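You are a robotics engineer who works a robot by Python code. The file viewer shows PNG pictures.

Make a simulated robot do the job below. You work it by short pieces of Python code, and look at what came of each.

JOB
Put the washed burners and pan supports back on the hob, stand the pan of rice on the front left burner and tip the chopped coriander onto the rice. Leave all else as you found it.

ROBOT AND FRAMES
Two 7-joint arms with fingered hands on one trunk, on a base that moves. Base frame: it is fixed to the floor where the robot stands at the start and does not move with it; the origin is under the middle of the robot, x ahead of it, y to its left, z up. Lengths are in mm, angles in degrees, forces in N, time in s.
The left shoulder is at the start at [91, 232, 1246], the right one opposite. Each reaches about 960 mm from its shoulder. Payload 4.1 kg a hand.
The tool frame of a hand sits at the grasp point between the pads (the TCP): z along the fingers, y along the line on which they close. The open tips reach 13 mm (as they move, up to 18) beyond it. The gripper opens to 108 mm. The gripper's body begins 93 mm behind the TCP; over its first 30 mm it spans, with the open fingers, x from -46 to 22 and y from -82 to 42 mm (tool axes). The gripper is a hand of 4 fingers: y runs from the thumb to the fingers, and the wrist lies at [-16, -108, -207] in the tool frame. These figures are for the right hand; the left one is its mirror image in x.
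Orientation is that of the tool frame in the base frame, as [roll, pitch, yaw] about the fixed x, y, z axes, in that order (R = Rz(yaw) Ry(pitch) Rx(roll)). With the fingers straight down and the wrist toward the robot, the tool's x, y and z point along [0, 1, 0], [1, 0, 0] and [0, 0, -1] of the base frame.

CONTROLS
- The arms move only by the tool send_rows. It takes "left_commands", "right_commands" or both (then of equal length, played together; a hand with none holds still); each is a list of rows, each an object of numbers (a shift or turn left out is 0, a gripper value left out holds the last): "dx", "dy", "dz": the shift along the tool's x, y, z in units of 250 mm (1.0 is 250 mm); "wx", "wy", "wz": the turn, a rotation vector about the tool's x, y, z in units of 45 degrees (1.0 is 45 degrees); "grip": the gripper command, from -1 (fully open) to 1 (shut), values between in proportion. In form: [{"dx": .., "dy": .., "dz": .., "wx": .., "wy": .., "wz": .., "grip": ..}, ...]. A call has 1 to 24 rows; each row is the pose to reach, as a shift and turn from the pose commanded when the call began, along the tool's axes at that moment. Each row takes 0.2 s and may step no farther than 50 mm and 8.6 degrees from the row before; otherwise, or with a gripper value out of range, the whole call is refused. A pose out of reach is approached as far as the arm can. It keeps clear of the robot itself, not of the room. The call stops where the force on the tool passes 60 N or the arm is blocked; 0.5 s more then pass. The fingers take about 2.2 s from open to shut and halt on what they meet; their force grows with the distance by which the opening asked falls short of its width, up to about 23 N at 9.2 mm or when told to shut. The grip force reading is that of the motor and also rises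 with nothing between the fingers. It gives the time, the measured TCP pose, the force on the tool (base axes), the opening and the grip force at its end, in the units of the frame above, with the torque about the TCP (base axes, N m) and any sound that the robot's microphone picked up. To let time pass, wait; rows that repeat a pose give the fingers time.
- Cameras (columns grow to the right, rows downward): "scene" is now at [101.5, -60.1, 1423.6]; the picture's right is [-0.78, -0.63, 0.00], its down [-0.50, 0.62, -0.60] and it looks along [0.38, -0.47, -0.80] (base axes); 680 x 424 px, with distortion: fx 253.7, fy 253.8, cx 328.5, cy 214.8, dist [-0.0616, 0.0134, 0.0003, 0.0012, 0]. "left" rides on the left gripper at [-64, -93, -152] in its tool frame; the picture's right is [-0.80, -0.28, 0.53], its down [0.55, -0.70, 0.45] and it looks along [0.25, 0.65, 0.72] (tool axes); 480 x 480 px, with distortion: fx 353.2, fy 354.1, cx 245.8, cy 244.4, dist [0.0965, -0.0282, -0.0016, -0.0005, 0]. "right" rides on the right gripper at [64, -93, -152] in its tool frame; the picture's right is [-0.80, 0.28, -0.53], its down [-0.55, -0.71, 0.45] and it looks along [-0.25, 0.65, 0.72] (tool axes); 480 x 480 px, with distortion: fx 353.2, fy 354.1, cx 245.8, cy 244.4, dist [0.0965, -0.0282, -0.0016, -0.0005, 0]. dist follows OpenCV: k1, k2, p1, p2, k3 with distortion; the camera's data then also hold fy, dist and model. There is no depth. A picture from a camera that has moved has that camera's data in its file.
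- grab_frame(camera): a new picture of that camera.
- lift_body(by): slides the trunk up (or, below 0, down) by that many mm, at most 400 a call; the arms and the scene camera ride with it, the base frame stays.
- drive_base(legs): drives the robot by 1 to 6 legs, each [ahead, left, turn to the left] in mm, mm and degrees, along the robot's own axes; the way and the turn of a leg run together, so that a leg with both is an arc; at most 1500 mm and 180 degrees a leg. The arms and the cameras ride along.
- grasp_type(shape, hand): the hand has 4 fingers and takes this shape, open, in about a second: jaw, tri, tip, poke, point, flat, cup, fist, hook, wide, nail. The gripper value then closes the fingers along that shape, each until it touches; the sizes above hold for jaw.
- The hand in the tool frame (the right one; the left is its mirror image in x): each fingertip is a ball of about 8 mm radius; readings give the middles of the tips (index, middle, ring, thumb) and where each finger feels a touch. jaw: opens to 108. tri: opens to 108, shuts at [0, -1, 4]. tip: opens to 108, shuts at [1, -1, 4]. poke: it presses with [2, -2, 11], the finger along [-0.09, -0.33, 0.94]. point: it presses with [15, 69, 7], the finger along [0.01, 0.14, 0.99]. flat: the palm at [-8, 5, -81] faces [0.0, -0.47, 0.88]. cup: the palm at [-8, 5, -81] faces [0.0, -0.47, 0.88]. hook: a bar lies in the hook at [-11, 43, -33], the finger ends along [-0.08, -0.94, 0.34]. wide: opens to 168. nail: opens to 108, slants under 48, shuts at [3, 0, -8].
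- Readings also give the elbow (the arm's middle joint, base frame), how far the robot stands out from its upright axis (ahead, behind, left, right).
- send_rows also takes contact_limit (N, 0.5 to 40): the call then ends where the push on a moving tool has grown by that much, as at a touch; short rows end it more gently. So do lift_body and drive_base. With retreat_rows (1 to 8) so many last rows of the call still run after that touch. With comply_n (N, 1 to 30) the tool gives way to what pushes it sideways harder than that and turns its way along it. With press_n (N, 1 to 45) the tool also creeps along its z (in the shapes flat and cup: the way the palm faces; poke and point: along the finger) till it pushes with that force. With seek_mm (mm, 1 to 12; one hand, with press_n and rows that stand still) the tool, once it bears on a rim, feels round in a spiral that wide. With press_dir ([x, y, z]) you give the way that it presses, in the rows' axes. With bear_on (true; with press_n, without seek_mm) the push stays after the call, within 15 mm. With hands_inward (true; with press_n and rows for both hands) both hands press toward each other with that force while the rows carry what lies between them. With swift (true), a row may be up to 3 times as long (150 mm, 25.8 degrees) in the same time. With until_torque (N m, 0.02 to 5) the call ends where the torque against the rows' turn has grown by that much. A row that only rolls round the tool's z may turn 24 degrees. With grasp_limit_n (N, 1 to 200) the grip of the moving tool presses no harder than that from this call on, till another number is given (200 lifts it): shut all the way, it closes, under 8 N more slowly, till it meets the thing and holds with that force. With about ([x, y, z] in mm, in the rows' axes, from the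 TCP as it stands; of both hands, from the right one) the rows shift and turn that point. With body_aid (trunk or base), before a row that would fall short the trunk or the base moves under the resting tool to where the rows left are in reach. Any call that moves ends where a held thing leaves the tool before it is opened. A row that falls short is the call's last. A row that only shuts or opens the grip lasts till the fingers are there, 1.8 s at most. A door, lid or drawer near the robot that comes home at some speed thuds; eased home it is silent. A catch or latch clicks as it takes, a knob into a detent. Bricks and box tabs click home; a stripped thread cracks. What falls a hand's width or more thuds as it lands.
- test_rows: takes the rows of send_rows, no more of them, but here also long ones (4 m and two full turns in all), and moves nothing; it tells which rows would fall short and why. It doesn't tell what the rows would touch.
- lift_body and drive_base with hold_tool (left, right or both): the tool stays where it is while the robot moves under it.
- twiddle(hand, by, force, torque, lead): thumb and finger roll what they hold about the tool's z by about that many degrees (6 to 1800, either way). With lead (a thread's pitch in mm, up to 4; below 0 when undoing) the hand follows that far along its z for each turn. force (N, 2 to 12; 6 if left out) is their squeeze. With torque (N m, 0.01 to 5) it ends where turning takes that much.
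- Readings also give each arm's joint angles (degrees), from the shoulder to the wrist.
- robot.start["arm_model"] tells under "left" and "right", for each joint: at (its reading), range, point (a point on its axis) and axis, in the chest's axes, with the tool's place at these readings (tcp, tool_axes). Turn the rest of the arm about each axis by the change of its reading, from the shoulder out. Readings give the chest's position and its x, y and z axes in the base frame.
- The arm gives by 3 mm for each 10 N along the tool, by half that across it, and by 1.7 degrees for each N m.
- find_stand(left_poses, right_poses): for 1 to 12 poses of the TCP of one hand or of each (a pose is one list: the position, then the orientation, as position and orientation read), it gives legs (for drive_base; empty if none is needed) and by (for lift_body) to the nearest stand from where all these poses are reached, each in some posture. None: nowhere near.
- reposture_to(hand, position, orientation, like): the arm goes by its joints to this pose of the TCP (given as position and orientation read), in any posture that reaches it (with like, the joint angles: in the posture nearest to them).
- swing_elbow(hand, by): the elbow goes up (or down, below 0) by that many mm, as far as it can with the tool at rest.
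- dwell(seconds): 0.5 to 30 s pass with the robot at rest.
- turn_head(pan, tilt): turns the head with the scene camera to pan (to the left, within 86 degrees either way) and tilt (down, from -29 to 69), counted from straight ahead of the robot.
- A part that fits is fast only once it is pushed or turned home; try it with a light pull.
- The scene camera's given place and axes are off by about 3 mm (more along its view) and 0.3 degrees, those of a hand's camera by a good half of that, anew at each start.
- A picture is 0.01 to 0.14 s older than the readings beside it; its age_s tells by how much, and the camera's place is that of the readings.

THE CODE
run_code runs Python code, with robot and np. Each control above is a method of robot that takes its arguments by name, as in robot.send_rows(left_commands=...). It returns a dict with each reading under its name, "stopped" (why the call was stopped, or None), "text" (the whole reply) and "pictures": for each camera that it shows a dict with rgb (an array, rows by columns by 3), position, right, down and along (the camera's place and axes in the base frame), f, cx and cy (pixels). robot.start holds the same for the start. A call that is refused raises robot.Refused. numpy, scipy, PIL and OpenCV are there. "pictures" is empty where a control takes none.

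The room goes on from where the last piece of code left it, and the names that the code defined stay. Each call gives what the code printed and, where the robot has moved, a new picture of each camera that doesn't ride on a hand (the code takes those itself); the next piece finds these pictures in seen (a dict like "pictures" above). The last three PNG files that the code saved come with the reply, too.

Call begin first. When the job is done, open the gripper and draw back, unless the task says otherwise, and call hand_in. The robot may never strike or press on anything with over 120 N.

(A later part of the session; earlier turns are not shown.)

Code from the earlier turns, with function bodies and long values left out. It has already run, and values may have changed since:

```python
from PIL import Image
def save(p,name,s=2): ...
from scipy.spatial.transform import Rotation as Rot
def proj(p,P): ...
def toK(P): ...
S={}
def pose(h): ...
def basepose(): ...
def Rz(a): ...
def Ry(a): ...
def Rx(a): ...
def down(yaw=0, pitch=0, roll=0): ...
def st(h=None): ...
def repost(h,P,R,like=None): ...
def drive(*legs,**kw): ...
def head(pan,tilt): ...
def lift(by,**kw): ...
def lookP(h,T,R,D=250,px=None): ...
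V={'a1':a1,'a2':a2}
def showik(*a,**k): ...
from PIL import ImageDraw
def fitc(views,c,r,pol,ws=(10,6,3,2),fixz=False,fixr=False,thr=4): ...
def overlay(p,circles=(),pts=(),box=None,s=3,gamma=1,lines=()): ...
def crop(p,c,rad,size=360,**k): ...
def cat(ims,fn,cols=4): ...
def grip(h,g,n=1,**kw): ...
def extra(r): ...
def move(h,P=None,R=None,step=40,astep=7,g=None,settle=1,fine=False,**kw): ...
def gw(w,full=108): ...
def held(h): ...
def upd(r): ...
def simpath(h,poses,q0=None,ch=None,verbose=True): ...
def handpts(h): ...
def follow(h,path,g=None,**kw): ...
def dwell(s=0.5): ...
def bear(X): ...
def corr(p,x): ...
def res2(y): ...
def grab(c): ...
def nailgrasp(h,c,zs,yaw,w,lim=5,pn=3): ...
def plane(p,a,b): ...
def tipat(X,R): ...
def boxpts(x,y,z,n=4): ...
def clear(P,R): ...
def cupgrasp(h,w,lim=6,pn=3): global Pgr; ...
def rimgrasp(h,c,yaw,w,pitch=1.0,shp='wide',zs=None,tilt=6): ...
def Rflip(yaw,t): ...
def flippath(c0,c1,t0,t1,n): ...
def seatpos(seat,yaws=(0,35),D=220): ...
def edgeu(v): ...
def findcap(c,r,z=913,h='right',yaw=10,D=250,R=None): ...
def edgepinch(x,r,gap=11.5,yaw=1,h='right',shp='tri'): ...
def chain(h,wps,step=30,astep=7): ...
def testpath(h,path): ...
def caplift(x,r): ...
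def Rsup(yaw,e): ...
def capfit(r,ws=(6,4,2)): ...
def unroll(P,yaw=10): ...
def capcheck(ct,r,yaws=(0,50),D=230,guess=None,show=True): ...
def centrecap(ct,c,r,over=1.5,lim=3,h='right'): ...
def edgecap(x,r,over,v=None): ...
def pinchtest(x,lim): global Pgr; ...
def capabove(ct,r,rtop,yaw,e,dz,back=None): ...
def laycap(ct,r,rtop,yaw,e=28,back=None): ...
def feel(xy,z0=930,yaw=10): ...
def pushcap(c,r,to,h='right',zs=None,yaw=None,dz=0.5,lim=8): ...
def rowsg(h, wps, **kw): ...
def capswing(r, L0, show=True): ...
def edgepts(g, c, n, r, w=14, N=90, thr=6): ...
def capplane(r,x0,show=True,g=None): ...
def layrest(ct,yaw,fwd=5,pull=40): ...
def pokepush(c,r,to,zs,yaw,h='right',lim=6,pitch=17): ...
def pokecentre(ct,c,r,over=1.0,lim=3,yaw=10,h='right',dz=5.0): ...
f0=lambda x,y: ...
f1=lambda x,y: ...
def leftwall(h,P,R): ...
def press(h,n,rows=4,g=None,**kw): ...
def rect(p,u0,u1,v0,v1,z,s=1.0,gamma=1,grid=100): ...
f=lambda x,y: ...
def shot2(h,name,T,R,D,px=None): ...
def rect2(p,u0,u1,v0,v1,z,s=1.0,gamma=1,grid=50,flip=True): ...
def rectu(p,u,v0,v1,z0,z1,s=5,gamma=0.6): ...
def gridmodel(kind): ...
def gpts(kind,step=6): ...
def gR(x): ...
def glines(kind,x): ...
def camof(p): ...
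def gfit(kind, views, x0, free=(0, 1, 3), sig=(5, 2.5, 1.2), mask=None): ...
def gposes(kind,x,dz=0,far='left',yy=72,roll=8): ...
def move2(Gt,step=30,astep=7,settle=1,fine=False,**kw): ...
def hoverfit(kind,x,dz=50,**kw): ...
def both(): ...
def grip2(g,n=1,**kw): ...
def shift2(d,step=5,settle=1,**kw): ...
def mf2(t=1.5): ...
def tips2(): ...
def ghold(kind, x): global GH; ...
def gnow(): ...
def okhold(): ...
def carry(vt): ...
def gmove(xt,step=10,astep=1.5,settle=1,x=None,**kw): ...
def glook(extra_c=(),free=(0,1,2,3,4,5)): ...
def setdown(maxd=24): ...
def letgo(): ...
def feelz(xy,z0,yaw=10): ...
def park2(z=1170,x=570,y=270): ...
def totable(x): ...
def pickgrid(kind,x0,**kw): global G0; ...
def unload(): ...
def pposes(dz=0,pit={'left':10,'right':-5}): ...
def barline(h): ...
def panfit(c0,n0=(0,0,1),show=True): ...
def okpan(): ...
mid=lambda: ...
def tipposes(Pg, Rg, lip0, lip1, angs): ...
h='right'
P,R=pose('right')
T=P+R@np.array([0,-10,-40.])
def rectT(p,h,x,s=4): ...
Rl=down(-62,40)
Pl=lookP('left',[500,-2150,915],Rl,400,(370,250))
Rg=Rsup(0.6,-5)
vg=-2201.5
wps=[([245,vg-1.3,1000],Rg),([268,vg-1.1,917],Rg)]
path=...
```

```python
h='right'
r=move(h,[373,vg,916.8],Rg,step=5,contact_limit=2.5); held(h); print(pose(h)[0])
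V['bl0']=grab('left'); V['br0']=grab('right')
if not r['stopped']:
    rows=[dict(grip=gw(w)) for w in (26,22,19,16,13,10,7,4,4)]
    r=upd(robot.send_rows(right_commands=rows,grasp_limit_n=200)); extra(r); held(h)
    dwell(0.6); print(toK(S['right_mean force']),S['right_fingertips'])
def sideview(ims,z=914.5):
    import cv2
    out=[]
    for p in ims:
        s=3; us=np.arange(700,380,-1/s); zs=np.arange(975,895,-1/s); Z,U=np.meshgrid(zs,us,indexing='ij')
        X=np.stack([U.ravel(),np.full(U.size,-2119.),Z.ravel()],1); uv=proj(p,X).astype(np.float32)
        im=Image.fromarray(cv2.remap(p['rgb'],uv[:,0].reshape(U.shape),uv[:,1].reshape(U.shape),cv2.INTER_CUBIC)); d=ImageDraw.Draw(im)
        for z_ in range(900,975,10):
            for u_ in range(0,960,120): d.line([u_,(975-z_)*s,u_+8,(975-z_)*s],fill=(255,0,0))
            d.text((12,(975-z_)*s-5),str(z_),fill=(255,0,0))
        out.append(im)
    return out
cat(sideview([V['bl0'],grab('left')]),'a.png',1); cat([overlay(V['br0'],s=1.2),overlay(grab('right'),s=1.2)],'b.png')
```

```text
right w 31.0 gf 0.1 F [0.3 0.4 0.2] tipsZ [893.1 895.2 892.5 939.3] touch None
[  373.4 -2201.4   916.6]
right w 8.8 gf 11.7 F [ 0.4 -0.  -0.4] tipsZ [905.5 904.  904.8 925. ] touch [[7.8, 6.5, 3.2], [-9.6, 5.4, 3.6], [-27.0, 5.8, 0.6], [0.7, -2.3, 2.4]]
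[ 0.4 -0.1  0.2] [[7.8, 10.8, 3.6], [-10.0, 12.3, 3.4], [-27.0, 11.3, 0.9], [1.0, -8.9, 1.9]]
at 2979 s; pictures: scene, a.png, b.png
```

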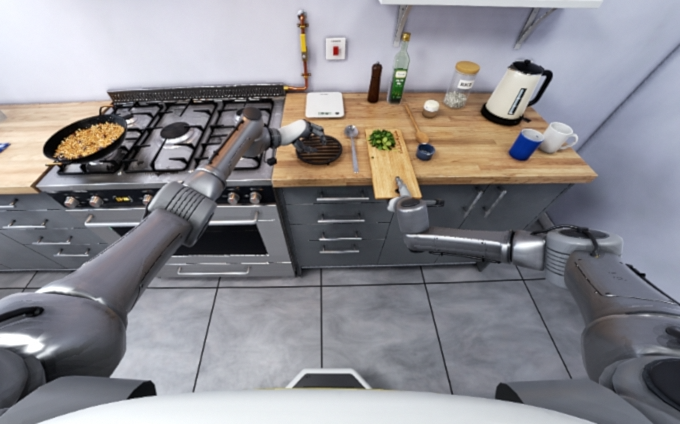

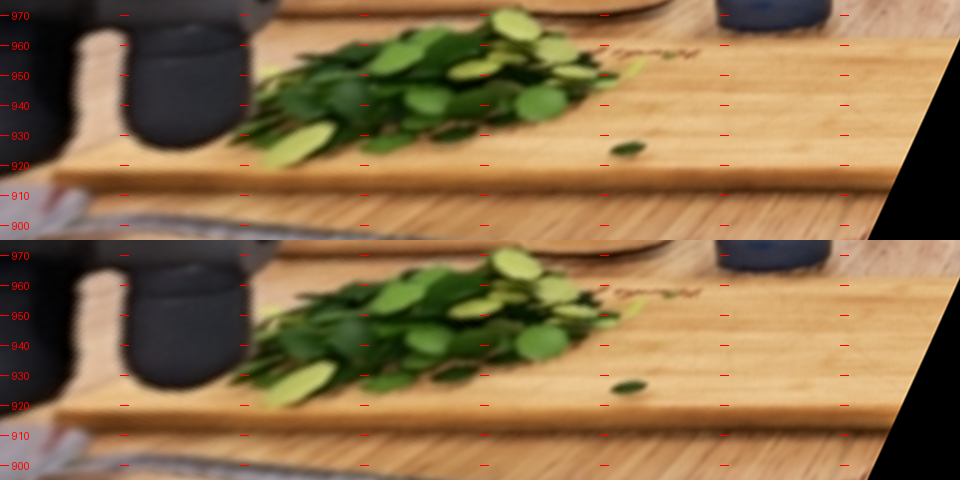

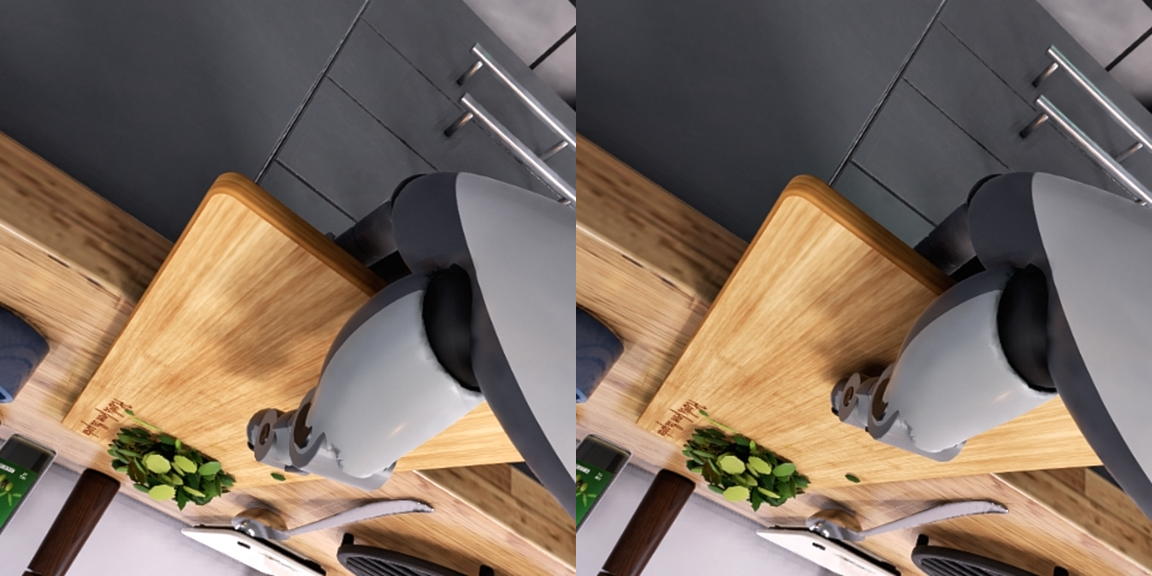

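```python
P,R=pose(h); Pb0=(P.copy(),R.copy())
move(h,P+[0,0,3],R,step=1)
grip(h,gw(0),3); grip(h,1,3); dwell(0.6); held(h)
ims=[]; piv=pose(h)[0]+pose(h)[1]@np.array([0,0,3.]); P1,R1=pose(h)
print([k for k in S if 'torque' in k])
for a in (2,4,6,8):
    Q=Rz(0.6)@Ry(-a)@Rz(-0.6); move(h,piv+Q@(P1-piv)+[0,0,1],Q@R1,astep=0.7); dwell(0.8)
    F=toK(S['right_mean force']); print(a,F,[toK(S[k]).round(2).tolist() for k in S if 'torque' in k and k.startswith('right')],S['right_touch'],S['right_grip_width'])
    ims.append(grab('left'))
cat(sideview(ims),'a.png',1)
```

```text
right w 5.4 gf 23.2 F [ 0.2 -0.6 -2.2] tipsZ [908.6 907.9 907.3 927.1] touch [[8.9, 5.7, 4.8], [-8.2, 6.3, 3.9], [-28.1, 4.3, 1.5], [0.4, -3.1, 1.8]]
['left_wrist_torque', 'right_wrist_torque']
2 [-0.1 -0.2 -2.4] [[-0.01, 0.07, -0.04]] [[9.3, 5.9, 5.3], [-9.7, 6.8, 3.8], [-27.3, 5.4, 1.0], [0.8, -2.6, 2.0]] 5.6
4 [-0.3  0.  -2.5] [[-0.09, 0.18, -0.04]] [[8.3, 5.8, 5.1], [-10.0, 6.4, 4.7], [-26.5, 4.9, 1.6], [0.9, -2.8, 1.8]] 6.1
6 [-0.1  0.1 -2.8] [[-0.08, 0.34, 0.0]] [[8.6, 7.0, 5.1], [-9.3, 5.7, 3.4], [-26.7, 4.7, 2.1], [0.6, -3.2, 0.8]] 6.0
8 [ 0.1  0.1 -3.6] [[-0.04, 0.42, 0.01]] [[7.6, 7.6, 5.2], [-10.9, 5.7, 4.2], [-26.6, 4.4, 2.3], [0.8, -2.3, 1.4]] 6.2
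at 2992 s; pictures: scene, a.png
```

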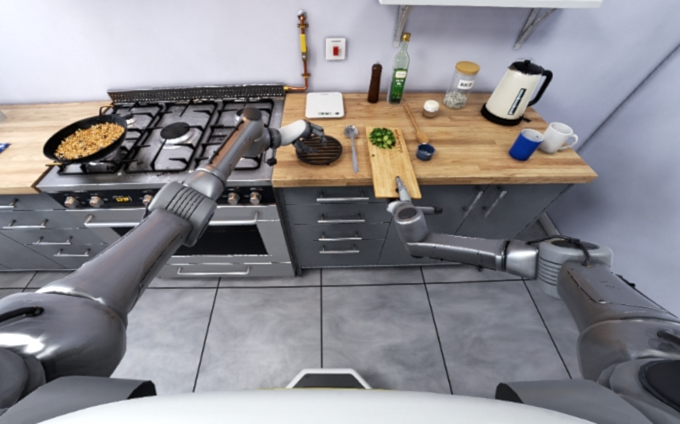

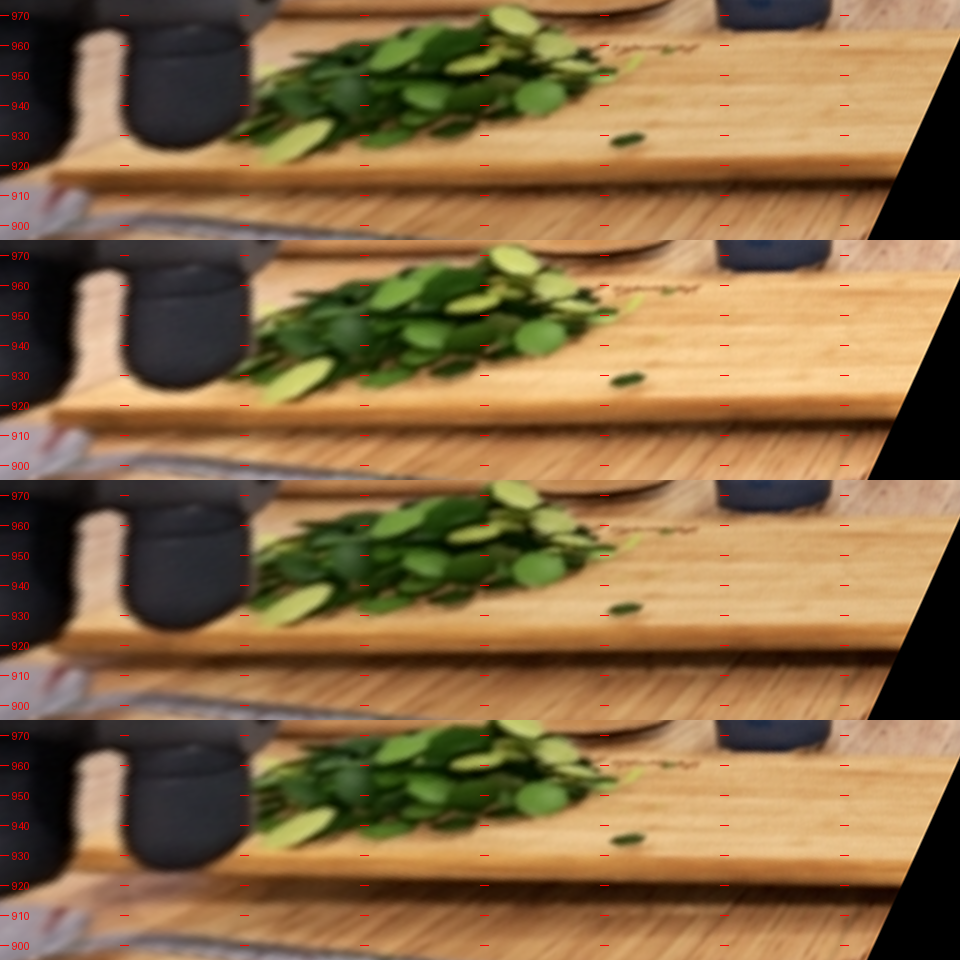

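```python
move(h,pose(h)[0]+[0,0,8],step=1.5); ims=[]; rs=[]
for i in range(3):
    dwell(1 if i==0 else 6); print(toK(S['right_mean force']),toK(S['right_wrist_torque']).round(2).tolist(),S['right_touch'],S['right_grip_width'])
    ims.append(grab('left')); rs.append(grab('right'))
cat(sideview(ims),'a.png',1); cat([overlay(p,s=1.6,box=(30,110,330,440)) for p in rs],'b.png')
```

```text
[ 0.1 -0.1 -3.4] [-0.05, 0.42, 0.03] [[7.8, 6.6, 5.4], [-8.8, 5.8, 4.4], [-27.5, 4.4, 1.5], [1.1, -2.8, 1.3]] 6.0
[ 0.   0.  -3.6] [-0.02, 0.39, 0.01] [[7.7, 6.7, 5.0], [-9.4, 6.4, 4.7], [-26.2, 3.5, 2.1], [0.6, -2.4, 1.1]] 6.6
[ 0.1 -0.1 -3.4] [-0.03, 0.44, 0.0] [[8.7, 6.9, 5.9], [-9.8, 5.4, 5.1], [-26.7, 3.7, 2.7], [0.5, -3.7, 1.0]] 6.6
at 3007 s; pictures: scene, a.png, b.png
```

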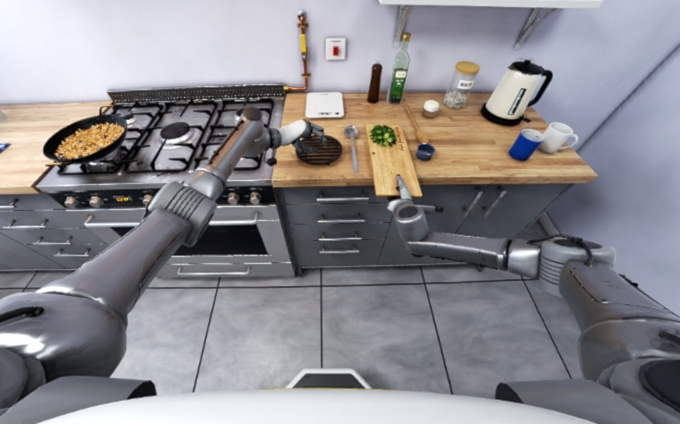

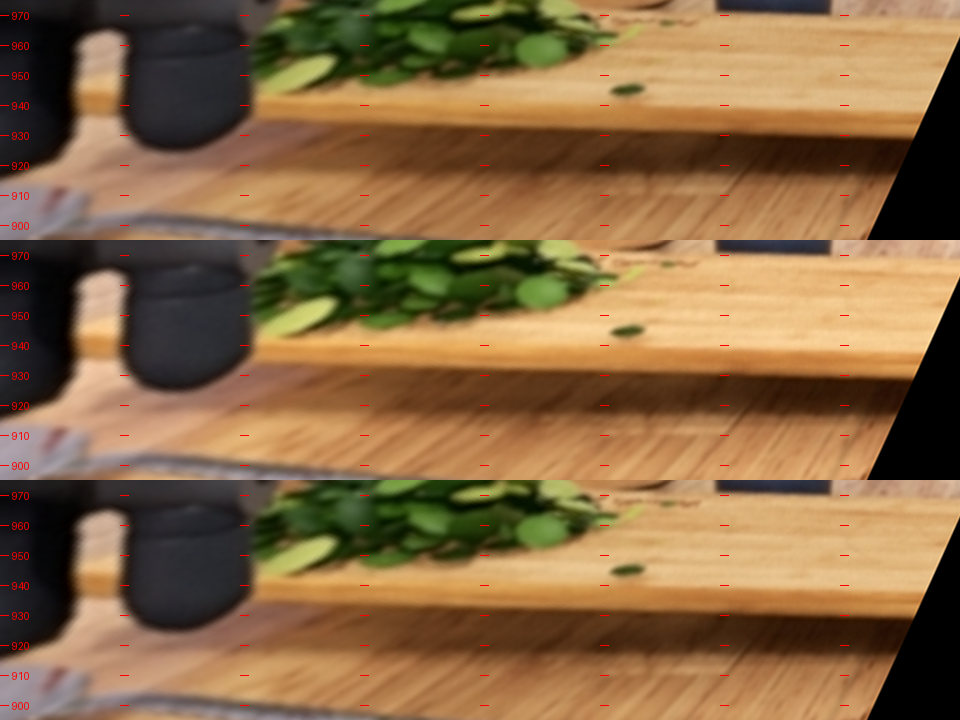

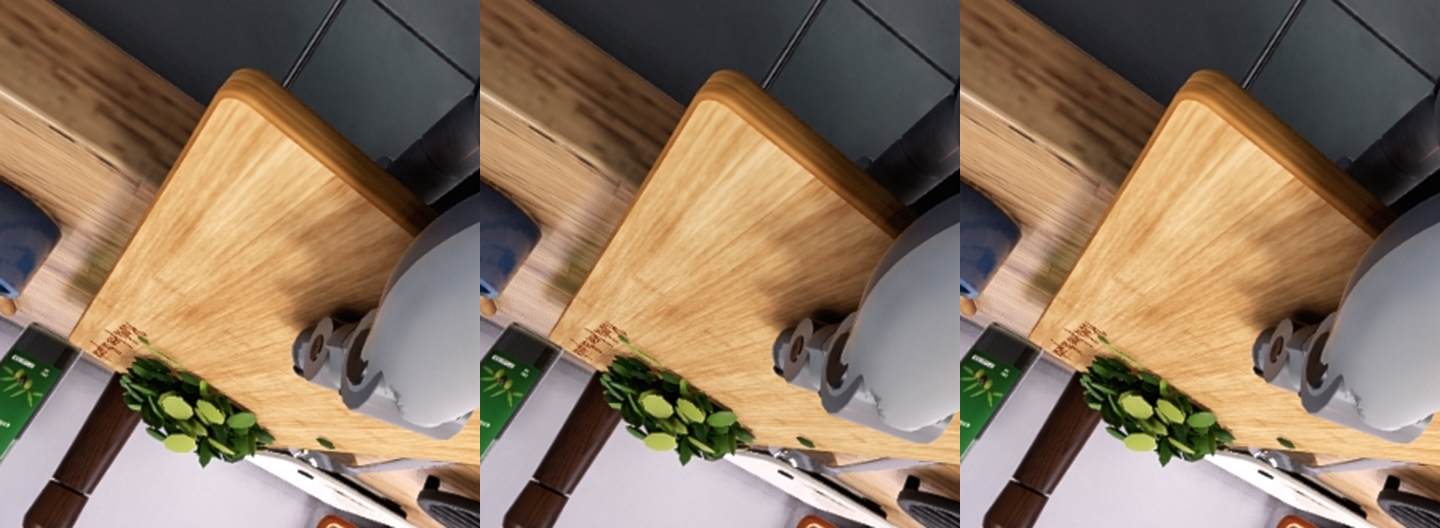

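```python
P,R=pose(h); lipK=np.array([681,-2193,940.]); LIP=R.T@(lipK-P); print(P,LIP)
BR_=R.T@Rz(0.4)@Ry(-1.4)@Rx(3.0)     # board axes in tool frame
def smooth(h,P1,R1,n,settle=1,**kw):
    P0,R0=pose(h); rv=Rot.from_matrix(R0.T@R1).as_rotvec(); path=[]
    for k in range(1,n+1):
        s=k/n; s=s*s*(3-2*s); path.append((P0+(np.array(P1,float)-P0)*s,R0@Rot.from_rotvec(rv*s).as_matrix()))
    return follow(h,path+path[-1:]*settle,**kw)
def boardpose(lip,pitch,roll=0.7,yaw=0.5):
    Rb=Rz(yaw)@Ry(pitch)@Rx(roll); R=Rb@BR_.T; return np.array(lip,float)-R@LIP,R
b=basepose(); move('left',pose('left')[0]+[-40,60,90]); move('left',[b[0]+600,b[1]+300,1150],down(-20))
smooth(h,*boardpose(lipK+[-40,0,50],-2.0),14); held(h)
t0=S['time'] if 'time' in S else None
r=lift(65,contact_limit=15); st(); held(h)
cat([overlay(grab('right'),s=1.6,box=(30,110,330,440))],'b.png')
```

```text
[  374.5 -2201.9   928. ] [ -5.9  56.2 301.6]
right w 6.3 gf 22.8 F [ 1.1  0.3 -3. ] tipsZ [966.  965.6 965.6 984. ] touch [[8.5, 6.9, 5.7], [-8.4, 5.9, 5.7], [-26.9, 3.1, 1.9], [1.1, -3.2, 1.1]]
left P [  217.1 -1665.1  1215.2] z [-0.0, 0.0, -1.0] y [0.94, -0.34, -0.0] F [ 0.  -0.2 -0.1] w 22.1 gf 0.1 q [40, 73, -32, 128, 62, -72, 40] elb [-131, -1387, 1332]
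right P [  336.1 -2203.4  1039.9] z [0.97, 0.01, 0.24] y [0.24, -0.04, -0.97] F [-0.4 -0.3 -3.8] w 6.1 gf 23.2 q [42, 50, -81, 97, -24, -57, -73] elb [-68, -2448, 1216]
base [ -383.  -1963.2    -0.4] chest z 1393.4 out [735.0, 289.0, 655.0, 559.0] t 3020.7
right w 6.1 gf 23.2 F [-0.4 -0.3 -3.8] tipsZ [1030.5 1030.1 1030.1 1049.8] touch [[8.1, 6.7, 4.9], [-8.7, 5.9, 4.9], [-26.5, 4.0, 1.6], [1.0, -2.7, 0.7]]
at 3021 s; pictures: scene, b.png
```

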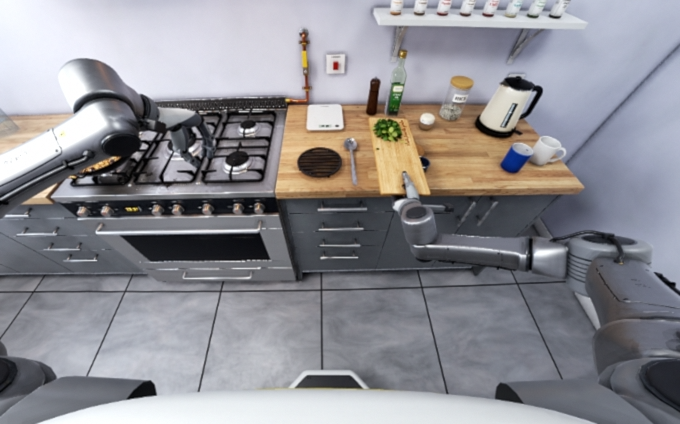

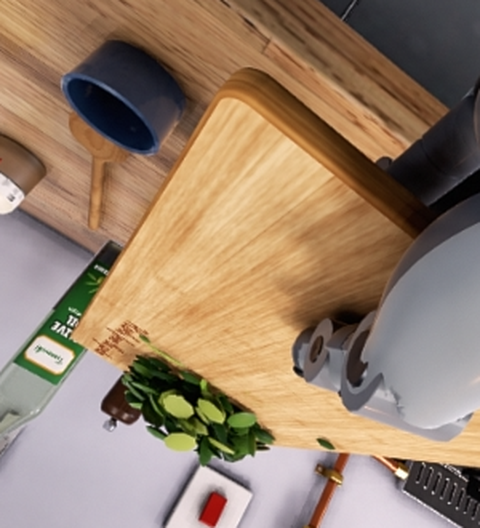

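```python
def lipnow():
    P,R=pose('right'); return P+R@LIP
ims=[]
r=drive([-80,0,0],contact_limit=20); st('right'); ims.append(grab('right')); print(lipnow())
if not r['stopped']:
    r=drive([0,550,0],contact_limit=20); ims.append(grab('right')); print(lipnow(),basepose())
if not r['stopped']:
    b=basepose(); d_=Rz(-b[2])[:2,:2]@np.array([-463-b[0],-1045-lipnow()[1]])
    r=drive([d_[0],d_[1],0],contact_limit=20); ims.append(grab('right')); print(lipnow()); st(); held(h)
cat([overlay(p,s=1.6,box=(30,110,330,440)) for p in ims],'b.png')
```

```text
right P [  256.5 -2203.4  1039.5] z [0.97, 0.01, 0.24] y [0.24, -0.04, -0.97] F [ 0.1  0.8 -3.5] w 6.4 gf 22.9 q [41, 50, -81, 97, -24, -57, -73] elb [-149, -2448, 1215]
[  562.8 -2196.   1056.6]
[  564.3 -1640.4  1055.6] [ -455.8 -1406.9    -0.2]
[  556.4 -1044.4  1056.3]
left P [ 129.1 -514.  1215.8] z [-0.0, 0.0, -1.0] y [0.94, -0.34, -0.0] F [ 0.1  1.  -0.4] w 22.1 gf 0.0 q [40, 73, -32, 128, 63, -72, 40] elb [-216, -236, 1340]
right P [  250.1 -1052.2  1039.2] z [0.97, 0.01, 0.24] y [0.24, -0.04, -0.97] F [-0.4 -0.2 -3.1] w 6.2 gf 22.6 q [41, 50, -81, 97, -24, -57, -73] elb [-154, -1298, 1214]
base [-468.7 -811.3    0. ] chest z 1394.2 out [734.0, 289.0, 655.0, 559.0] t 3048.8
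right w 6.2 gf 22.6 F [-0.4 -0.2 -3.1] tipsZ [1031.4 1029.4 1029.4 1048.3] touch [[11.3, 6.3, 5.8], [-9.4, 5.0, 5.3], [-26.8, 3.7, 1.1], [0.9, -3.5, 1.2]]
at 3049 s; pictures: scene, b.png
```

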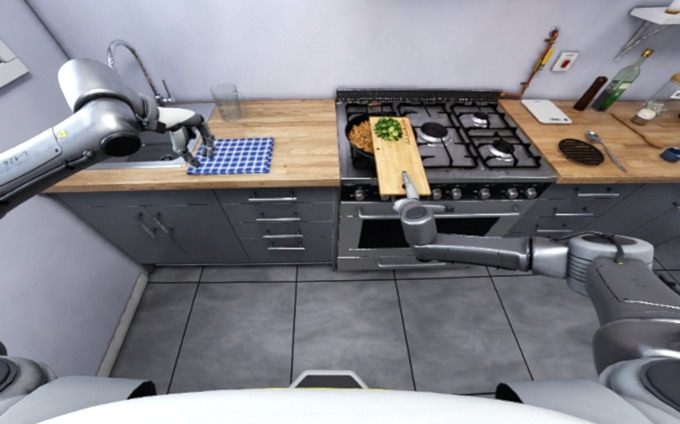

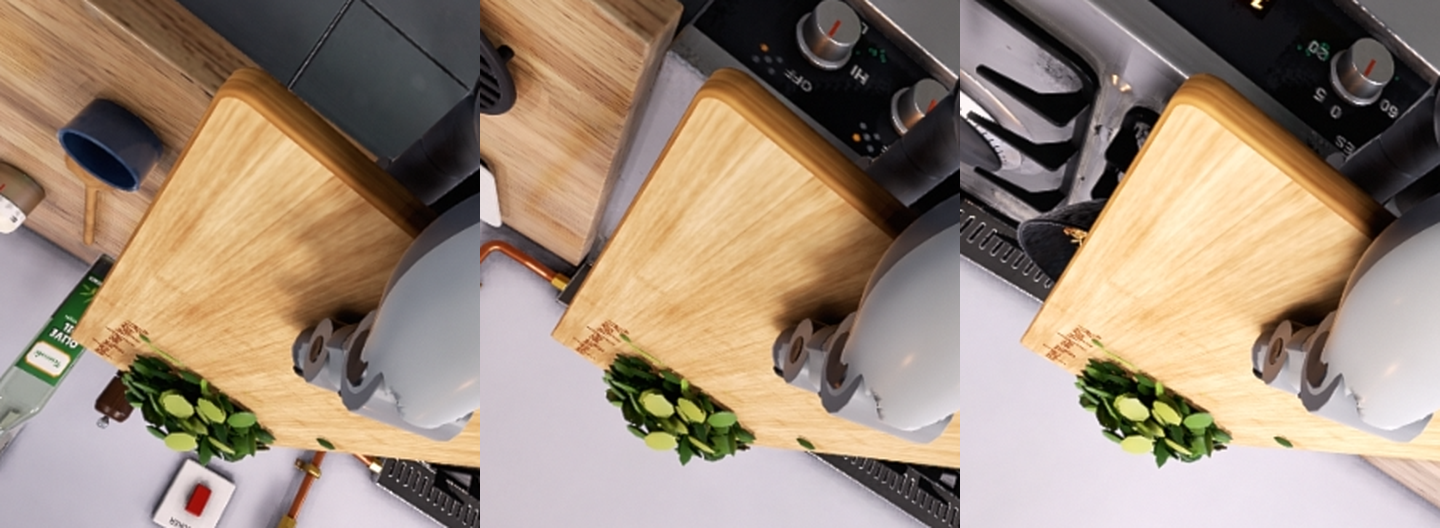

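```python
Rl=down(-40,25); Pl=lookP('left',[540,-1030,1000],Rl,470,(370,230)); print(Pl,(Pl+handpts('left')@Rl.T).min(0)); simpath('left',[(Pl,Rl)])
path=chain('left',[(Pl,Rl)],30,7)
if testpath('left',path): follow('left',path+path[-1:])
head(-18,42); dwell(0.6); gl=grab('left'); sc=grab('scene')
xp,e,n_=fitc([gl],[560,-1030,991],148.5,1,(8,4,2),fixz=True,fixr=True,thr=4); print('pan',xp,e,n_)
def boardlines():
    P,R=pose('right'); Rb=R@BR_; l=P+R@LIP
    return [[l+Rb@np.array(q,float) for q in ([0,75,0],[0,-75,0],[-382,-75,0],[-382,75,0],[0,75,0])]]
cat([overlay(gl,s=1.5,circles=[xp],lines=boardlines()),crop(sc,[500,-1030,1010],280,720,circles=[xp],lines=boardlines())],'a.png')
def tipseq(a0,a1,n):
    return [boardpose([np.interp(a,[-2,15,40],[545,535,525]),-1044,np.interp(a,[-2,10,25,40],[1056,1040,1020,1012])],a,roll=0.5) for a in np.linspace(a0,a1,n+1)[1:]]
print(testpath('right',tipseq(-2,60,20))); simpath('right',tipseq(-2,68,7))
```

```text
[ 404.7 -802.  1149.3] [ 231.4 -833.1 1131.7]
   left min margin 21 bad 0 [64, 26, -52, 66, 55, -33, 10] elb [-24, -500, 1270]
pan [  564.6 -1028.    991.    148.5] 0.65 28
True
   right min margin 33 bad 0 [47, 56, -81, 111, -4, -62, -84] elb [-144, -1319, 1261]
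   right min margin 27 bad 0 [56, 60, -80, 117, 17, -65, -92] elb [-123, -1323, 1315]
   right min margin 27 bad 0 [66, 62, -80, 117, 40, -67, -101] elb [-102, -1315, 1371]
   right min margin 35 bad 0 [77, 60, -79, 109, 63, -70, -111] elb [-80, -1293, 1423]
   right min margin 39 bad 0 [86, 55, -80, 93, 83, -76, -125] elb [-52, -1252, 1461]
   right min margin 29 bad 0 [93, 44, -80, 66, 96, -86, -142] elb [-18, -1177, 1481]
   right min margin 0 bad 1 [99, 18, -71, 9, 88, -102, -172] elb [5, -1000, 1477]
at 3055 s; pictures: scene, a.png
```

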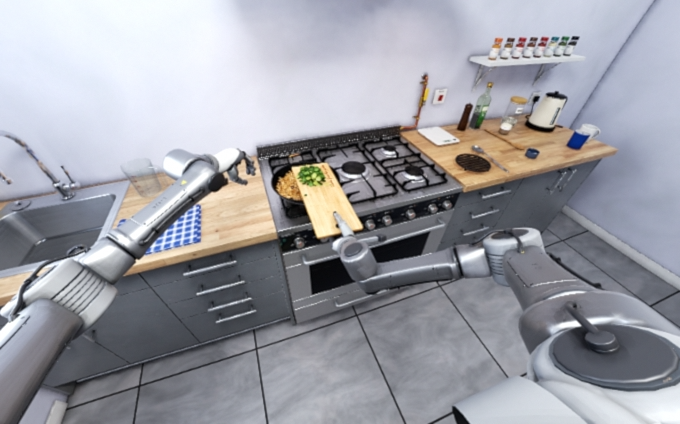

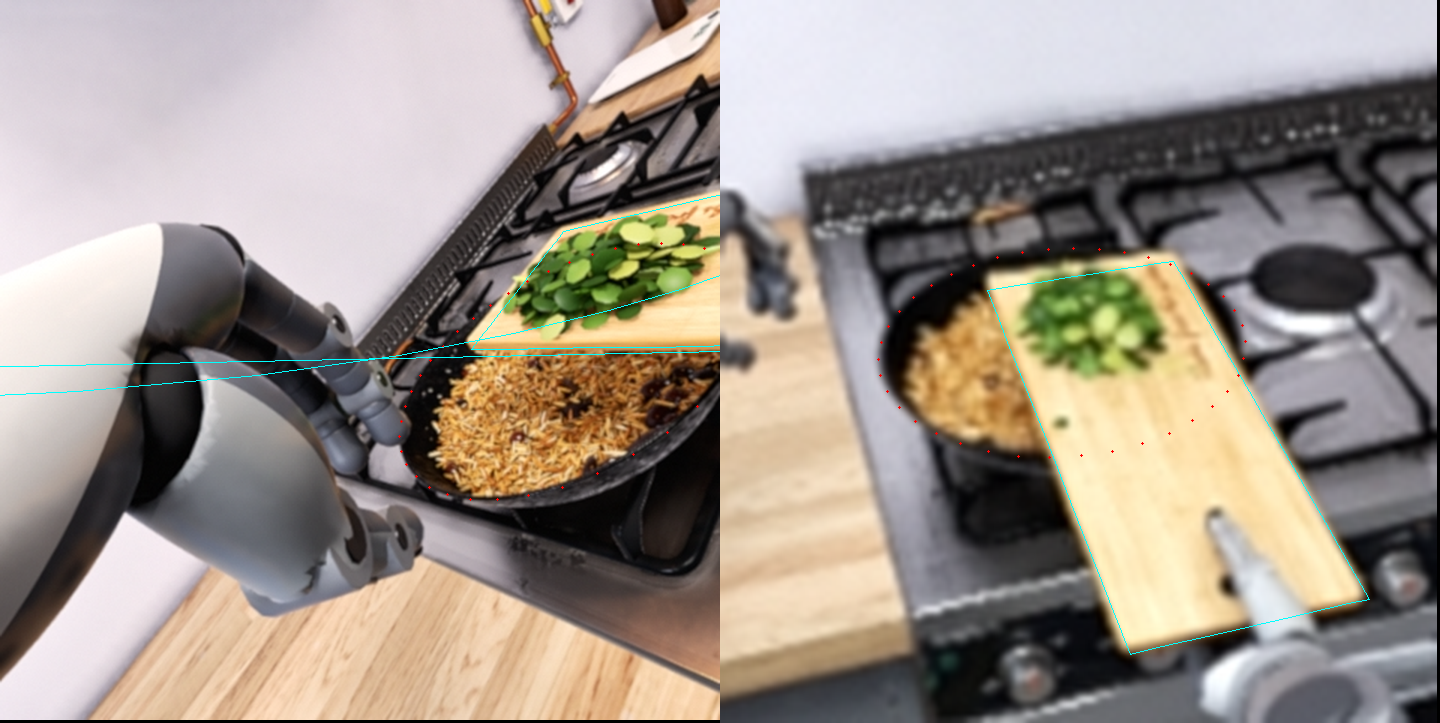

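```python
import inspect
st()
a=grab('scene'); b=grab('left')
save(a,'a.png',2); save(b,'b.png',2)
print(lipnow())
```

```text
left P [ 406.7 -802.4 1149.4] z [0.32, -0.27, -0.91] y [0.7, -0.58, 0.42] F [ 0.4 -0.4 -0.1] w 22.1 gf 0.1 q [62, 25, -48, 68, 52, -35, 9] elb [-31, -500, 1260]
right P [  250.4 -1053.6  1038.5] z [0.97, 0.02, 0.24] y [0.24, -0.04, -0.97] F [ 0.1 -0.5 -3.3] w 6.1 gf 23.2 q [41, 50, -81, 98, -24, -58, -73] elb [-156, -1299, 1212]
base [-468.7 -811.3    0. ] chest z 1394.4 out [918.0, 289.0, 394.0, 561.0] t 3055.0
[  556.7 -1045.2  1055.1]
at 3055 s; pictures: a.png, b.png
```

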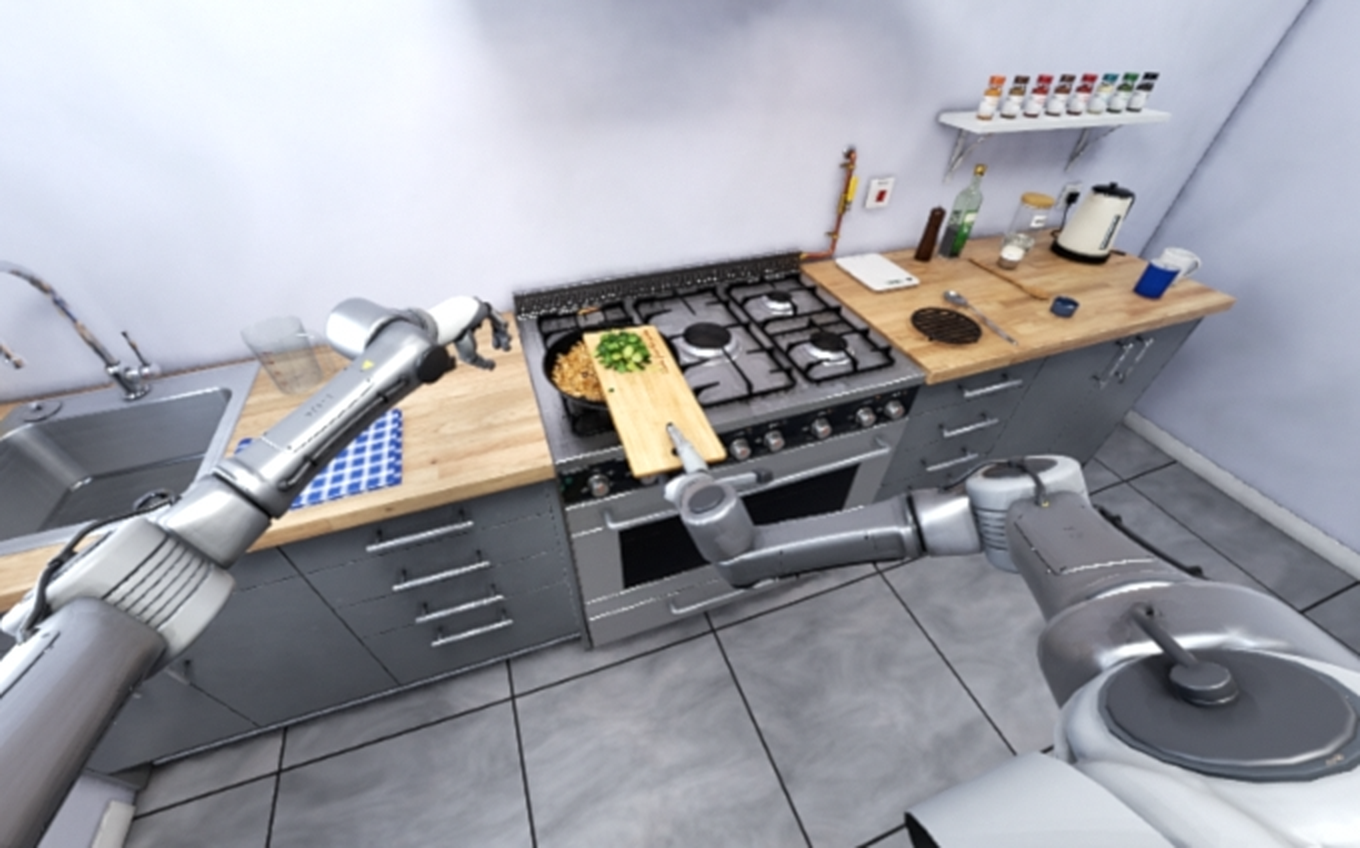

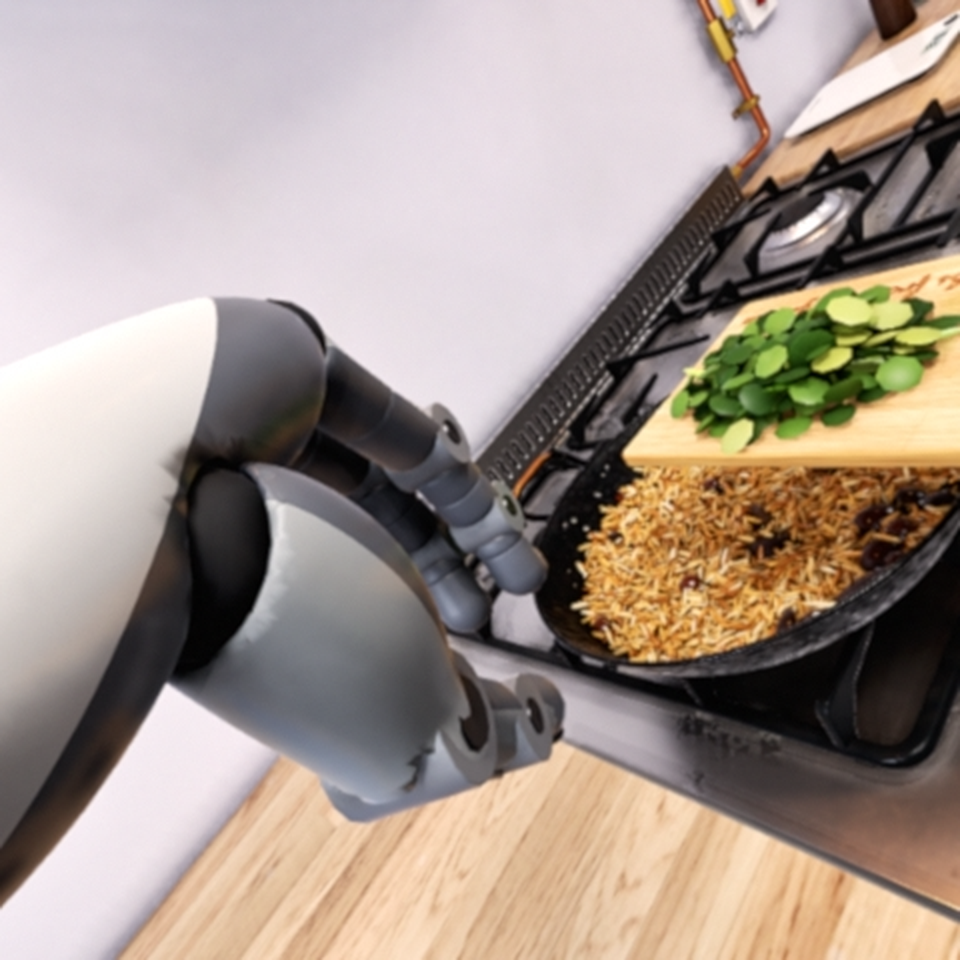

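```python
p=tipseq(-2,20,18)
r=follow('right',p+p[-1:]); print(r['stopped']); dwell(); st('right'); print(lipnow())
a=grab('scene'); b=grab('left'); c=grab('right')
overlay(b,s=2,lines=boardlines()).save('b.png') if 'lines' in inspect.signature(overlay).parameters else save(b,'b.png',2)
crop(a,[500,-1035,1020],280,size=900).save('a.png'); save(c,'c.png',1.6)
```

```text
None
right P [  242.2 -1051.4  1128.4] z [0.99, 0.02, -0.15] y [-0.15, -0.05, -0.99] F [-0.3  0.2 -3.8] w 6.6 gf 23.4 q [59, 60, -81, 119, 22, -67, -93] elb [-118, -1326, 1332]
[  531.7 -1041.8  1027.1]
at 3061 s; pictures: scene, b.png, a.png, c.png
```

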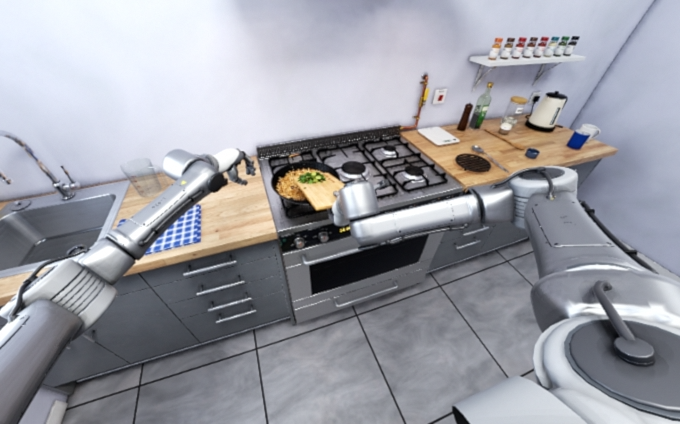

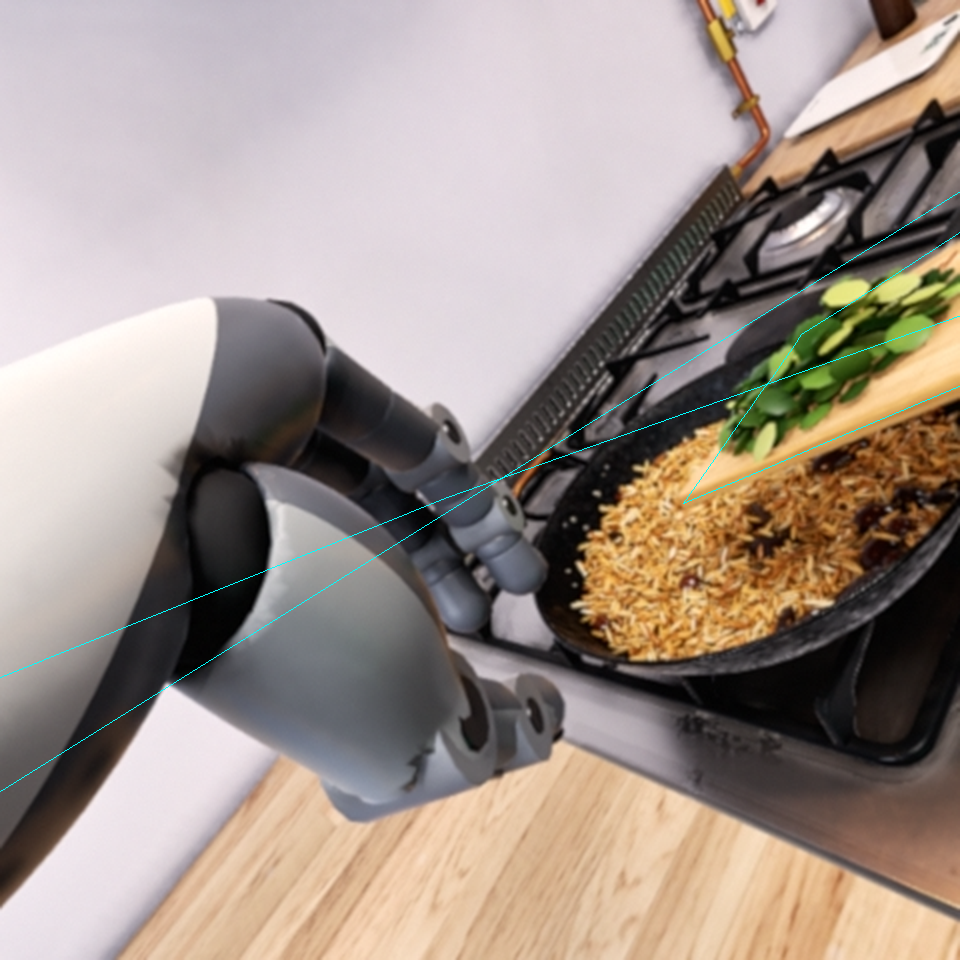

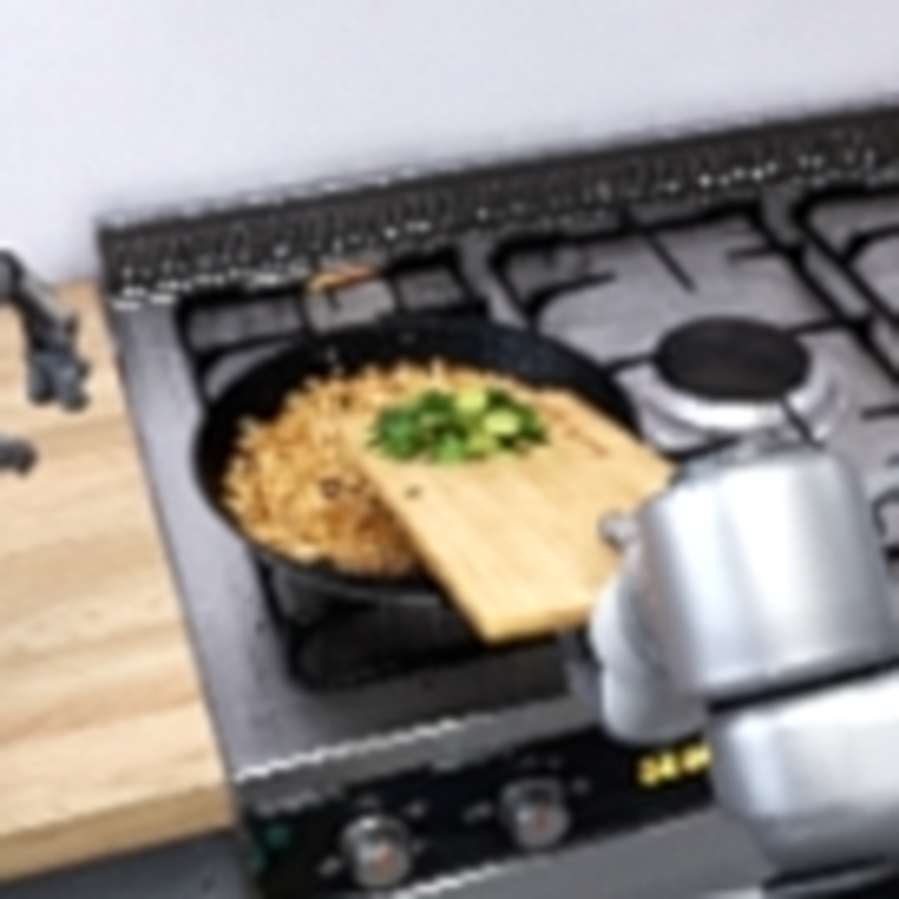

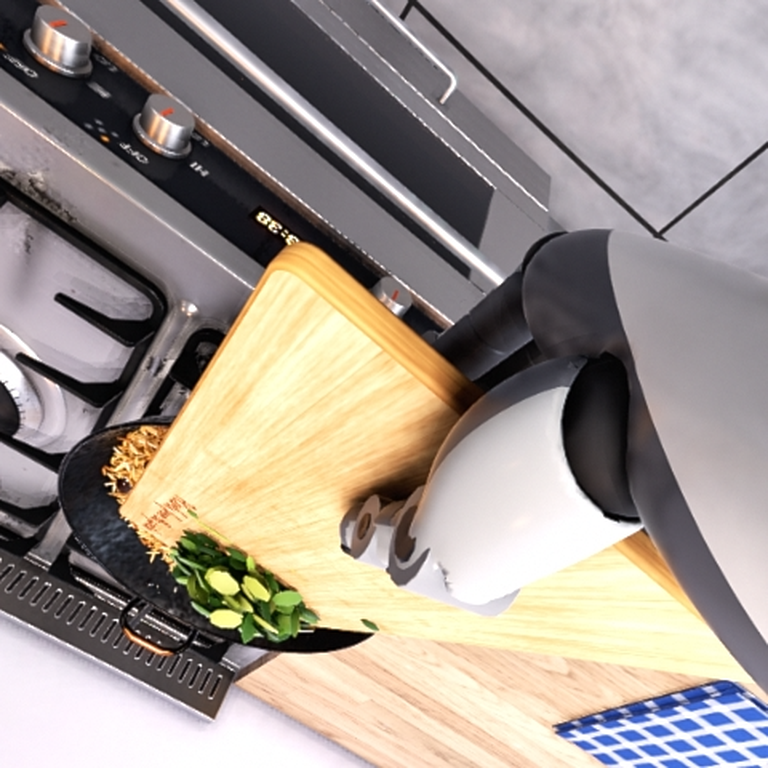

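```python
def tipseq2(a0,a1,n):
    return [boardpose([np.interp(a,[-2,15,40],[545,535,525]),-1044,np.interp(a,[-2,10,25,40],[1056,1040,1020,1012])],a,roll=np.interp(a,[20,28],[0.5,2.5])) for a in np.linspace(a0,a1,n+1)[1:]]
print(testpath('right',tipseq2(20,60,16)))
p=tipseq2(20,32,14)
r=follow('right',p+p[-1:]); print(r['stopped']); dwell(); st('right'); print(lipnow())
def look3():
    a=grab('scene'); b=grab('left'); c=grab('right')
    save(b,'b.png',2); crop(a,[500,-1035,1020],280,size=900).save('a.png'); save(c,'c.png',1.6)
    return a,b,c
a,b,c=look3()
```

```text
True
None
right P [  267.2 -1052.9  1176.5] z [0.94, 0.01, -0.35] y [-0.35, -0.02, -0.94] F [ 0.2 -0.2 -3.2] w 6.5 gf 23.0 q [70, 62, -78, 116, 50, -68, -103] elb [-98, -1312, 1391]
[  529.9 -1044.3  1018.2]
at 3065 s; pictures: scene, b.png, a.png, c.png
```

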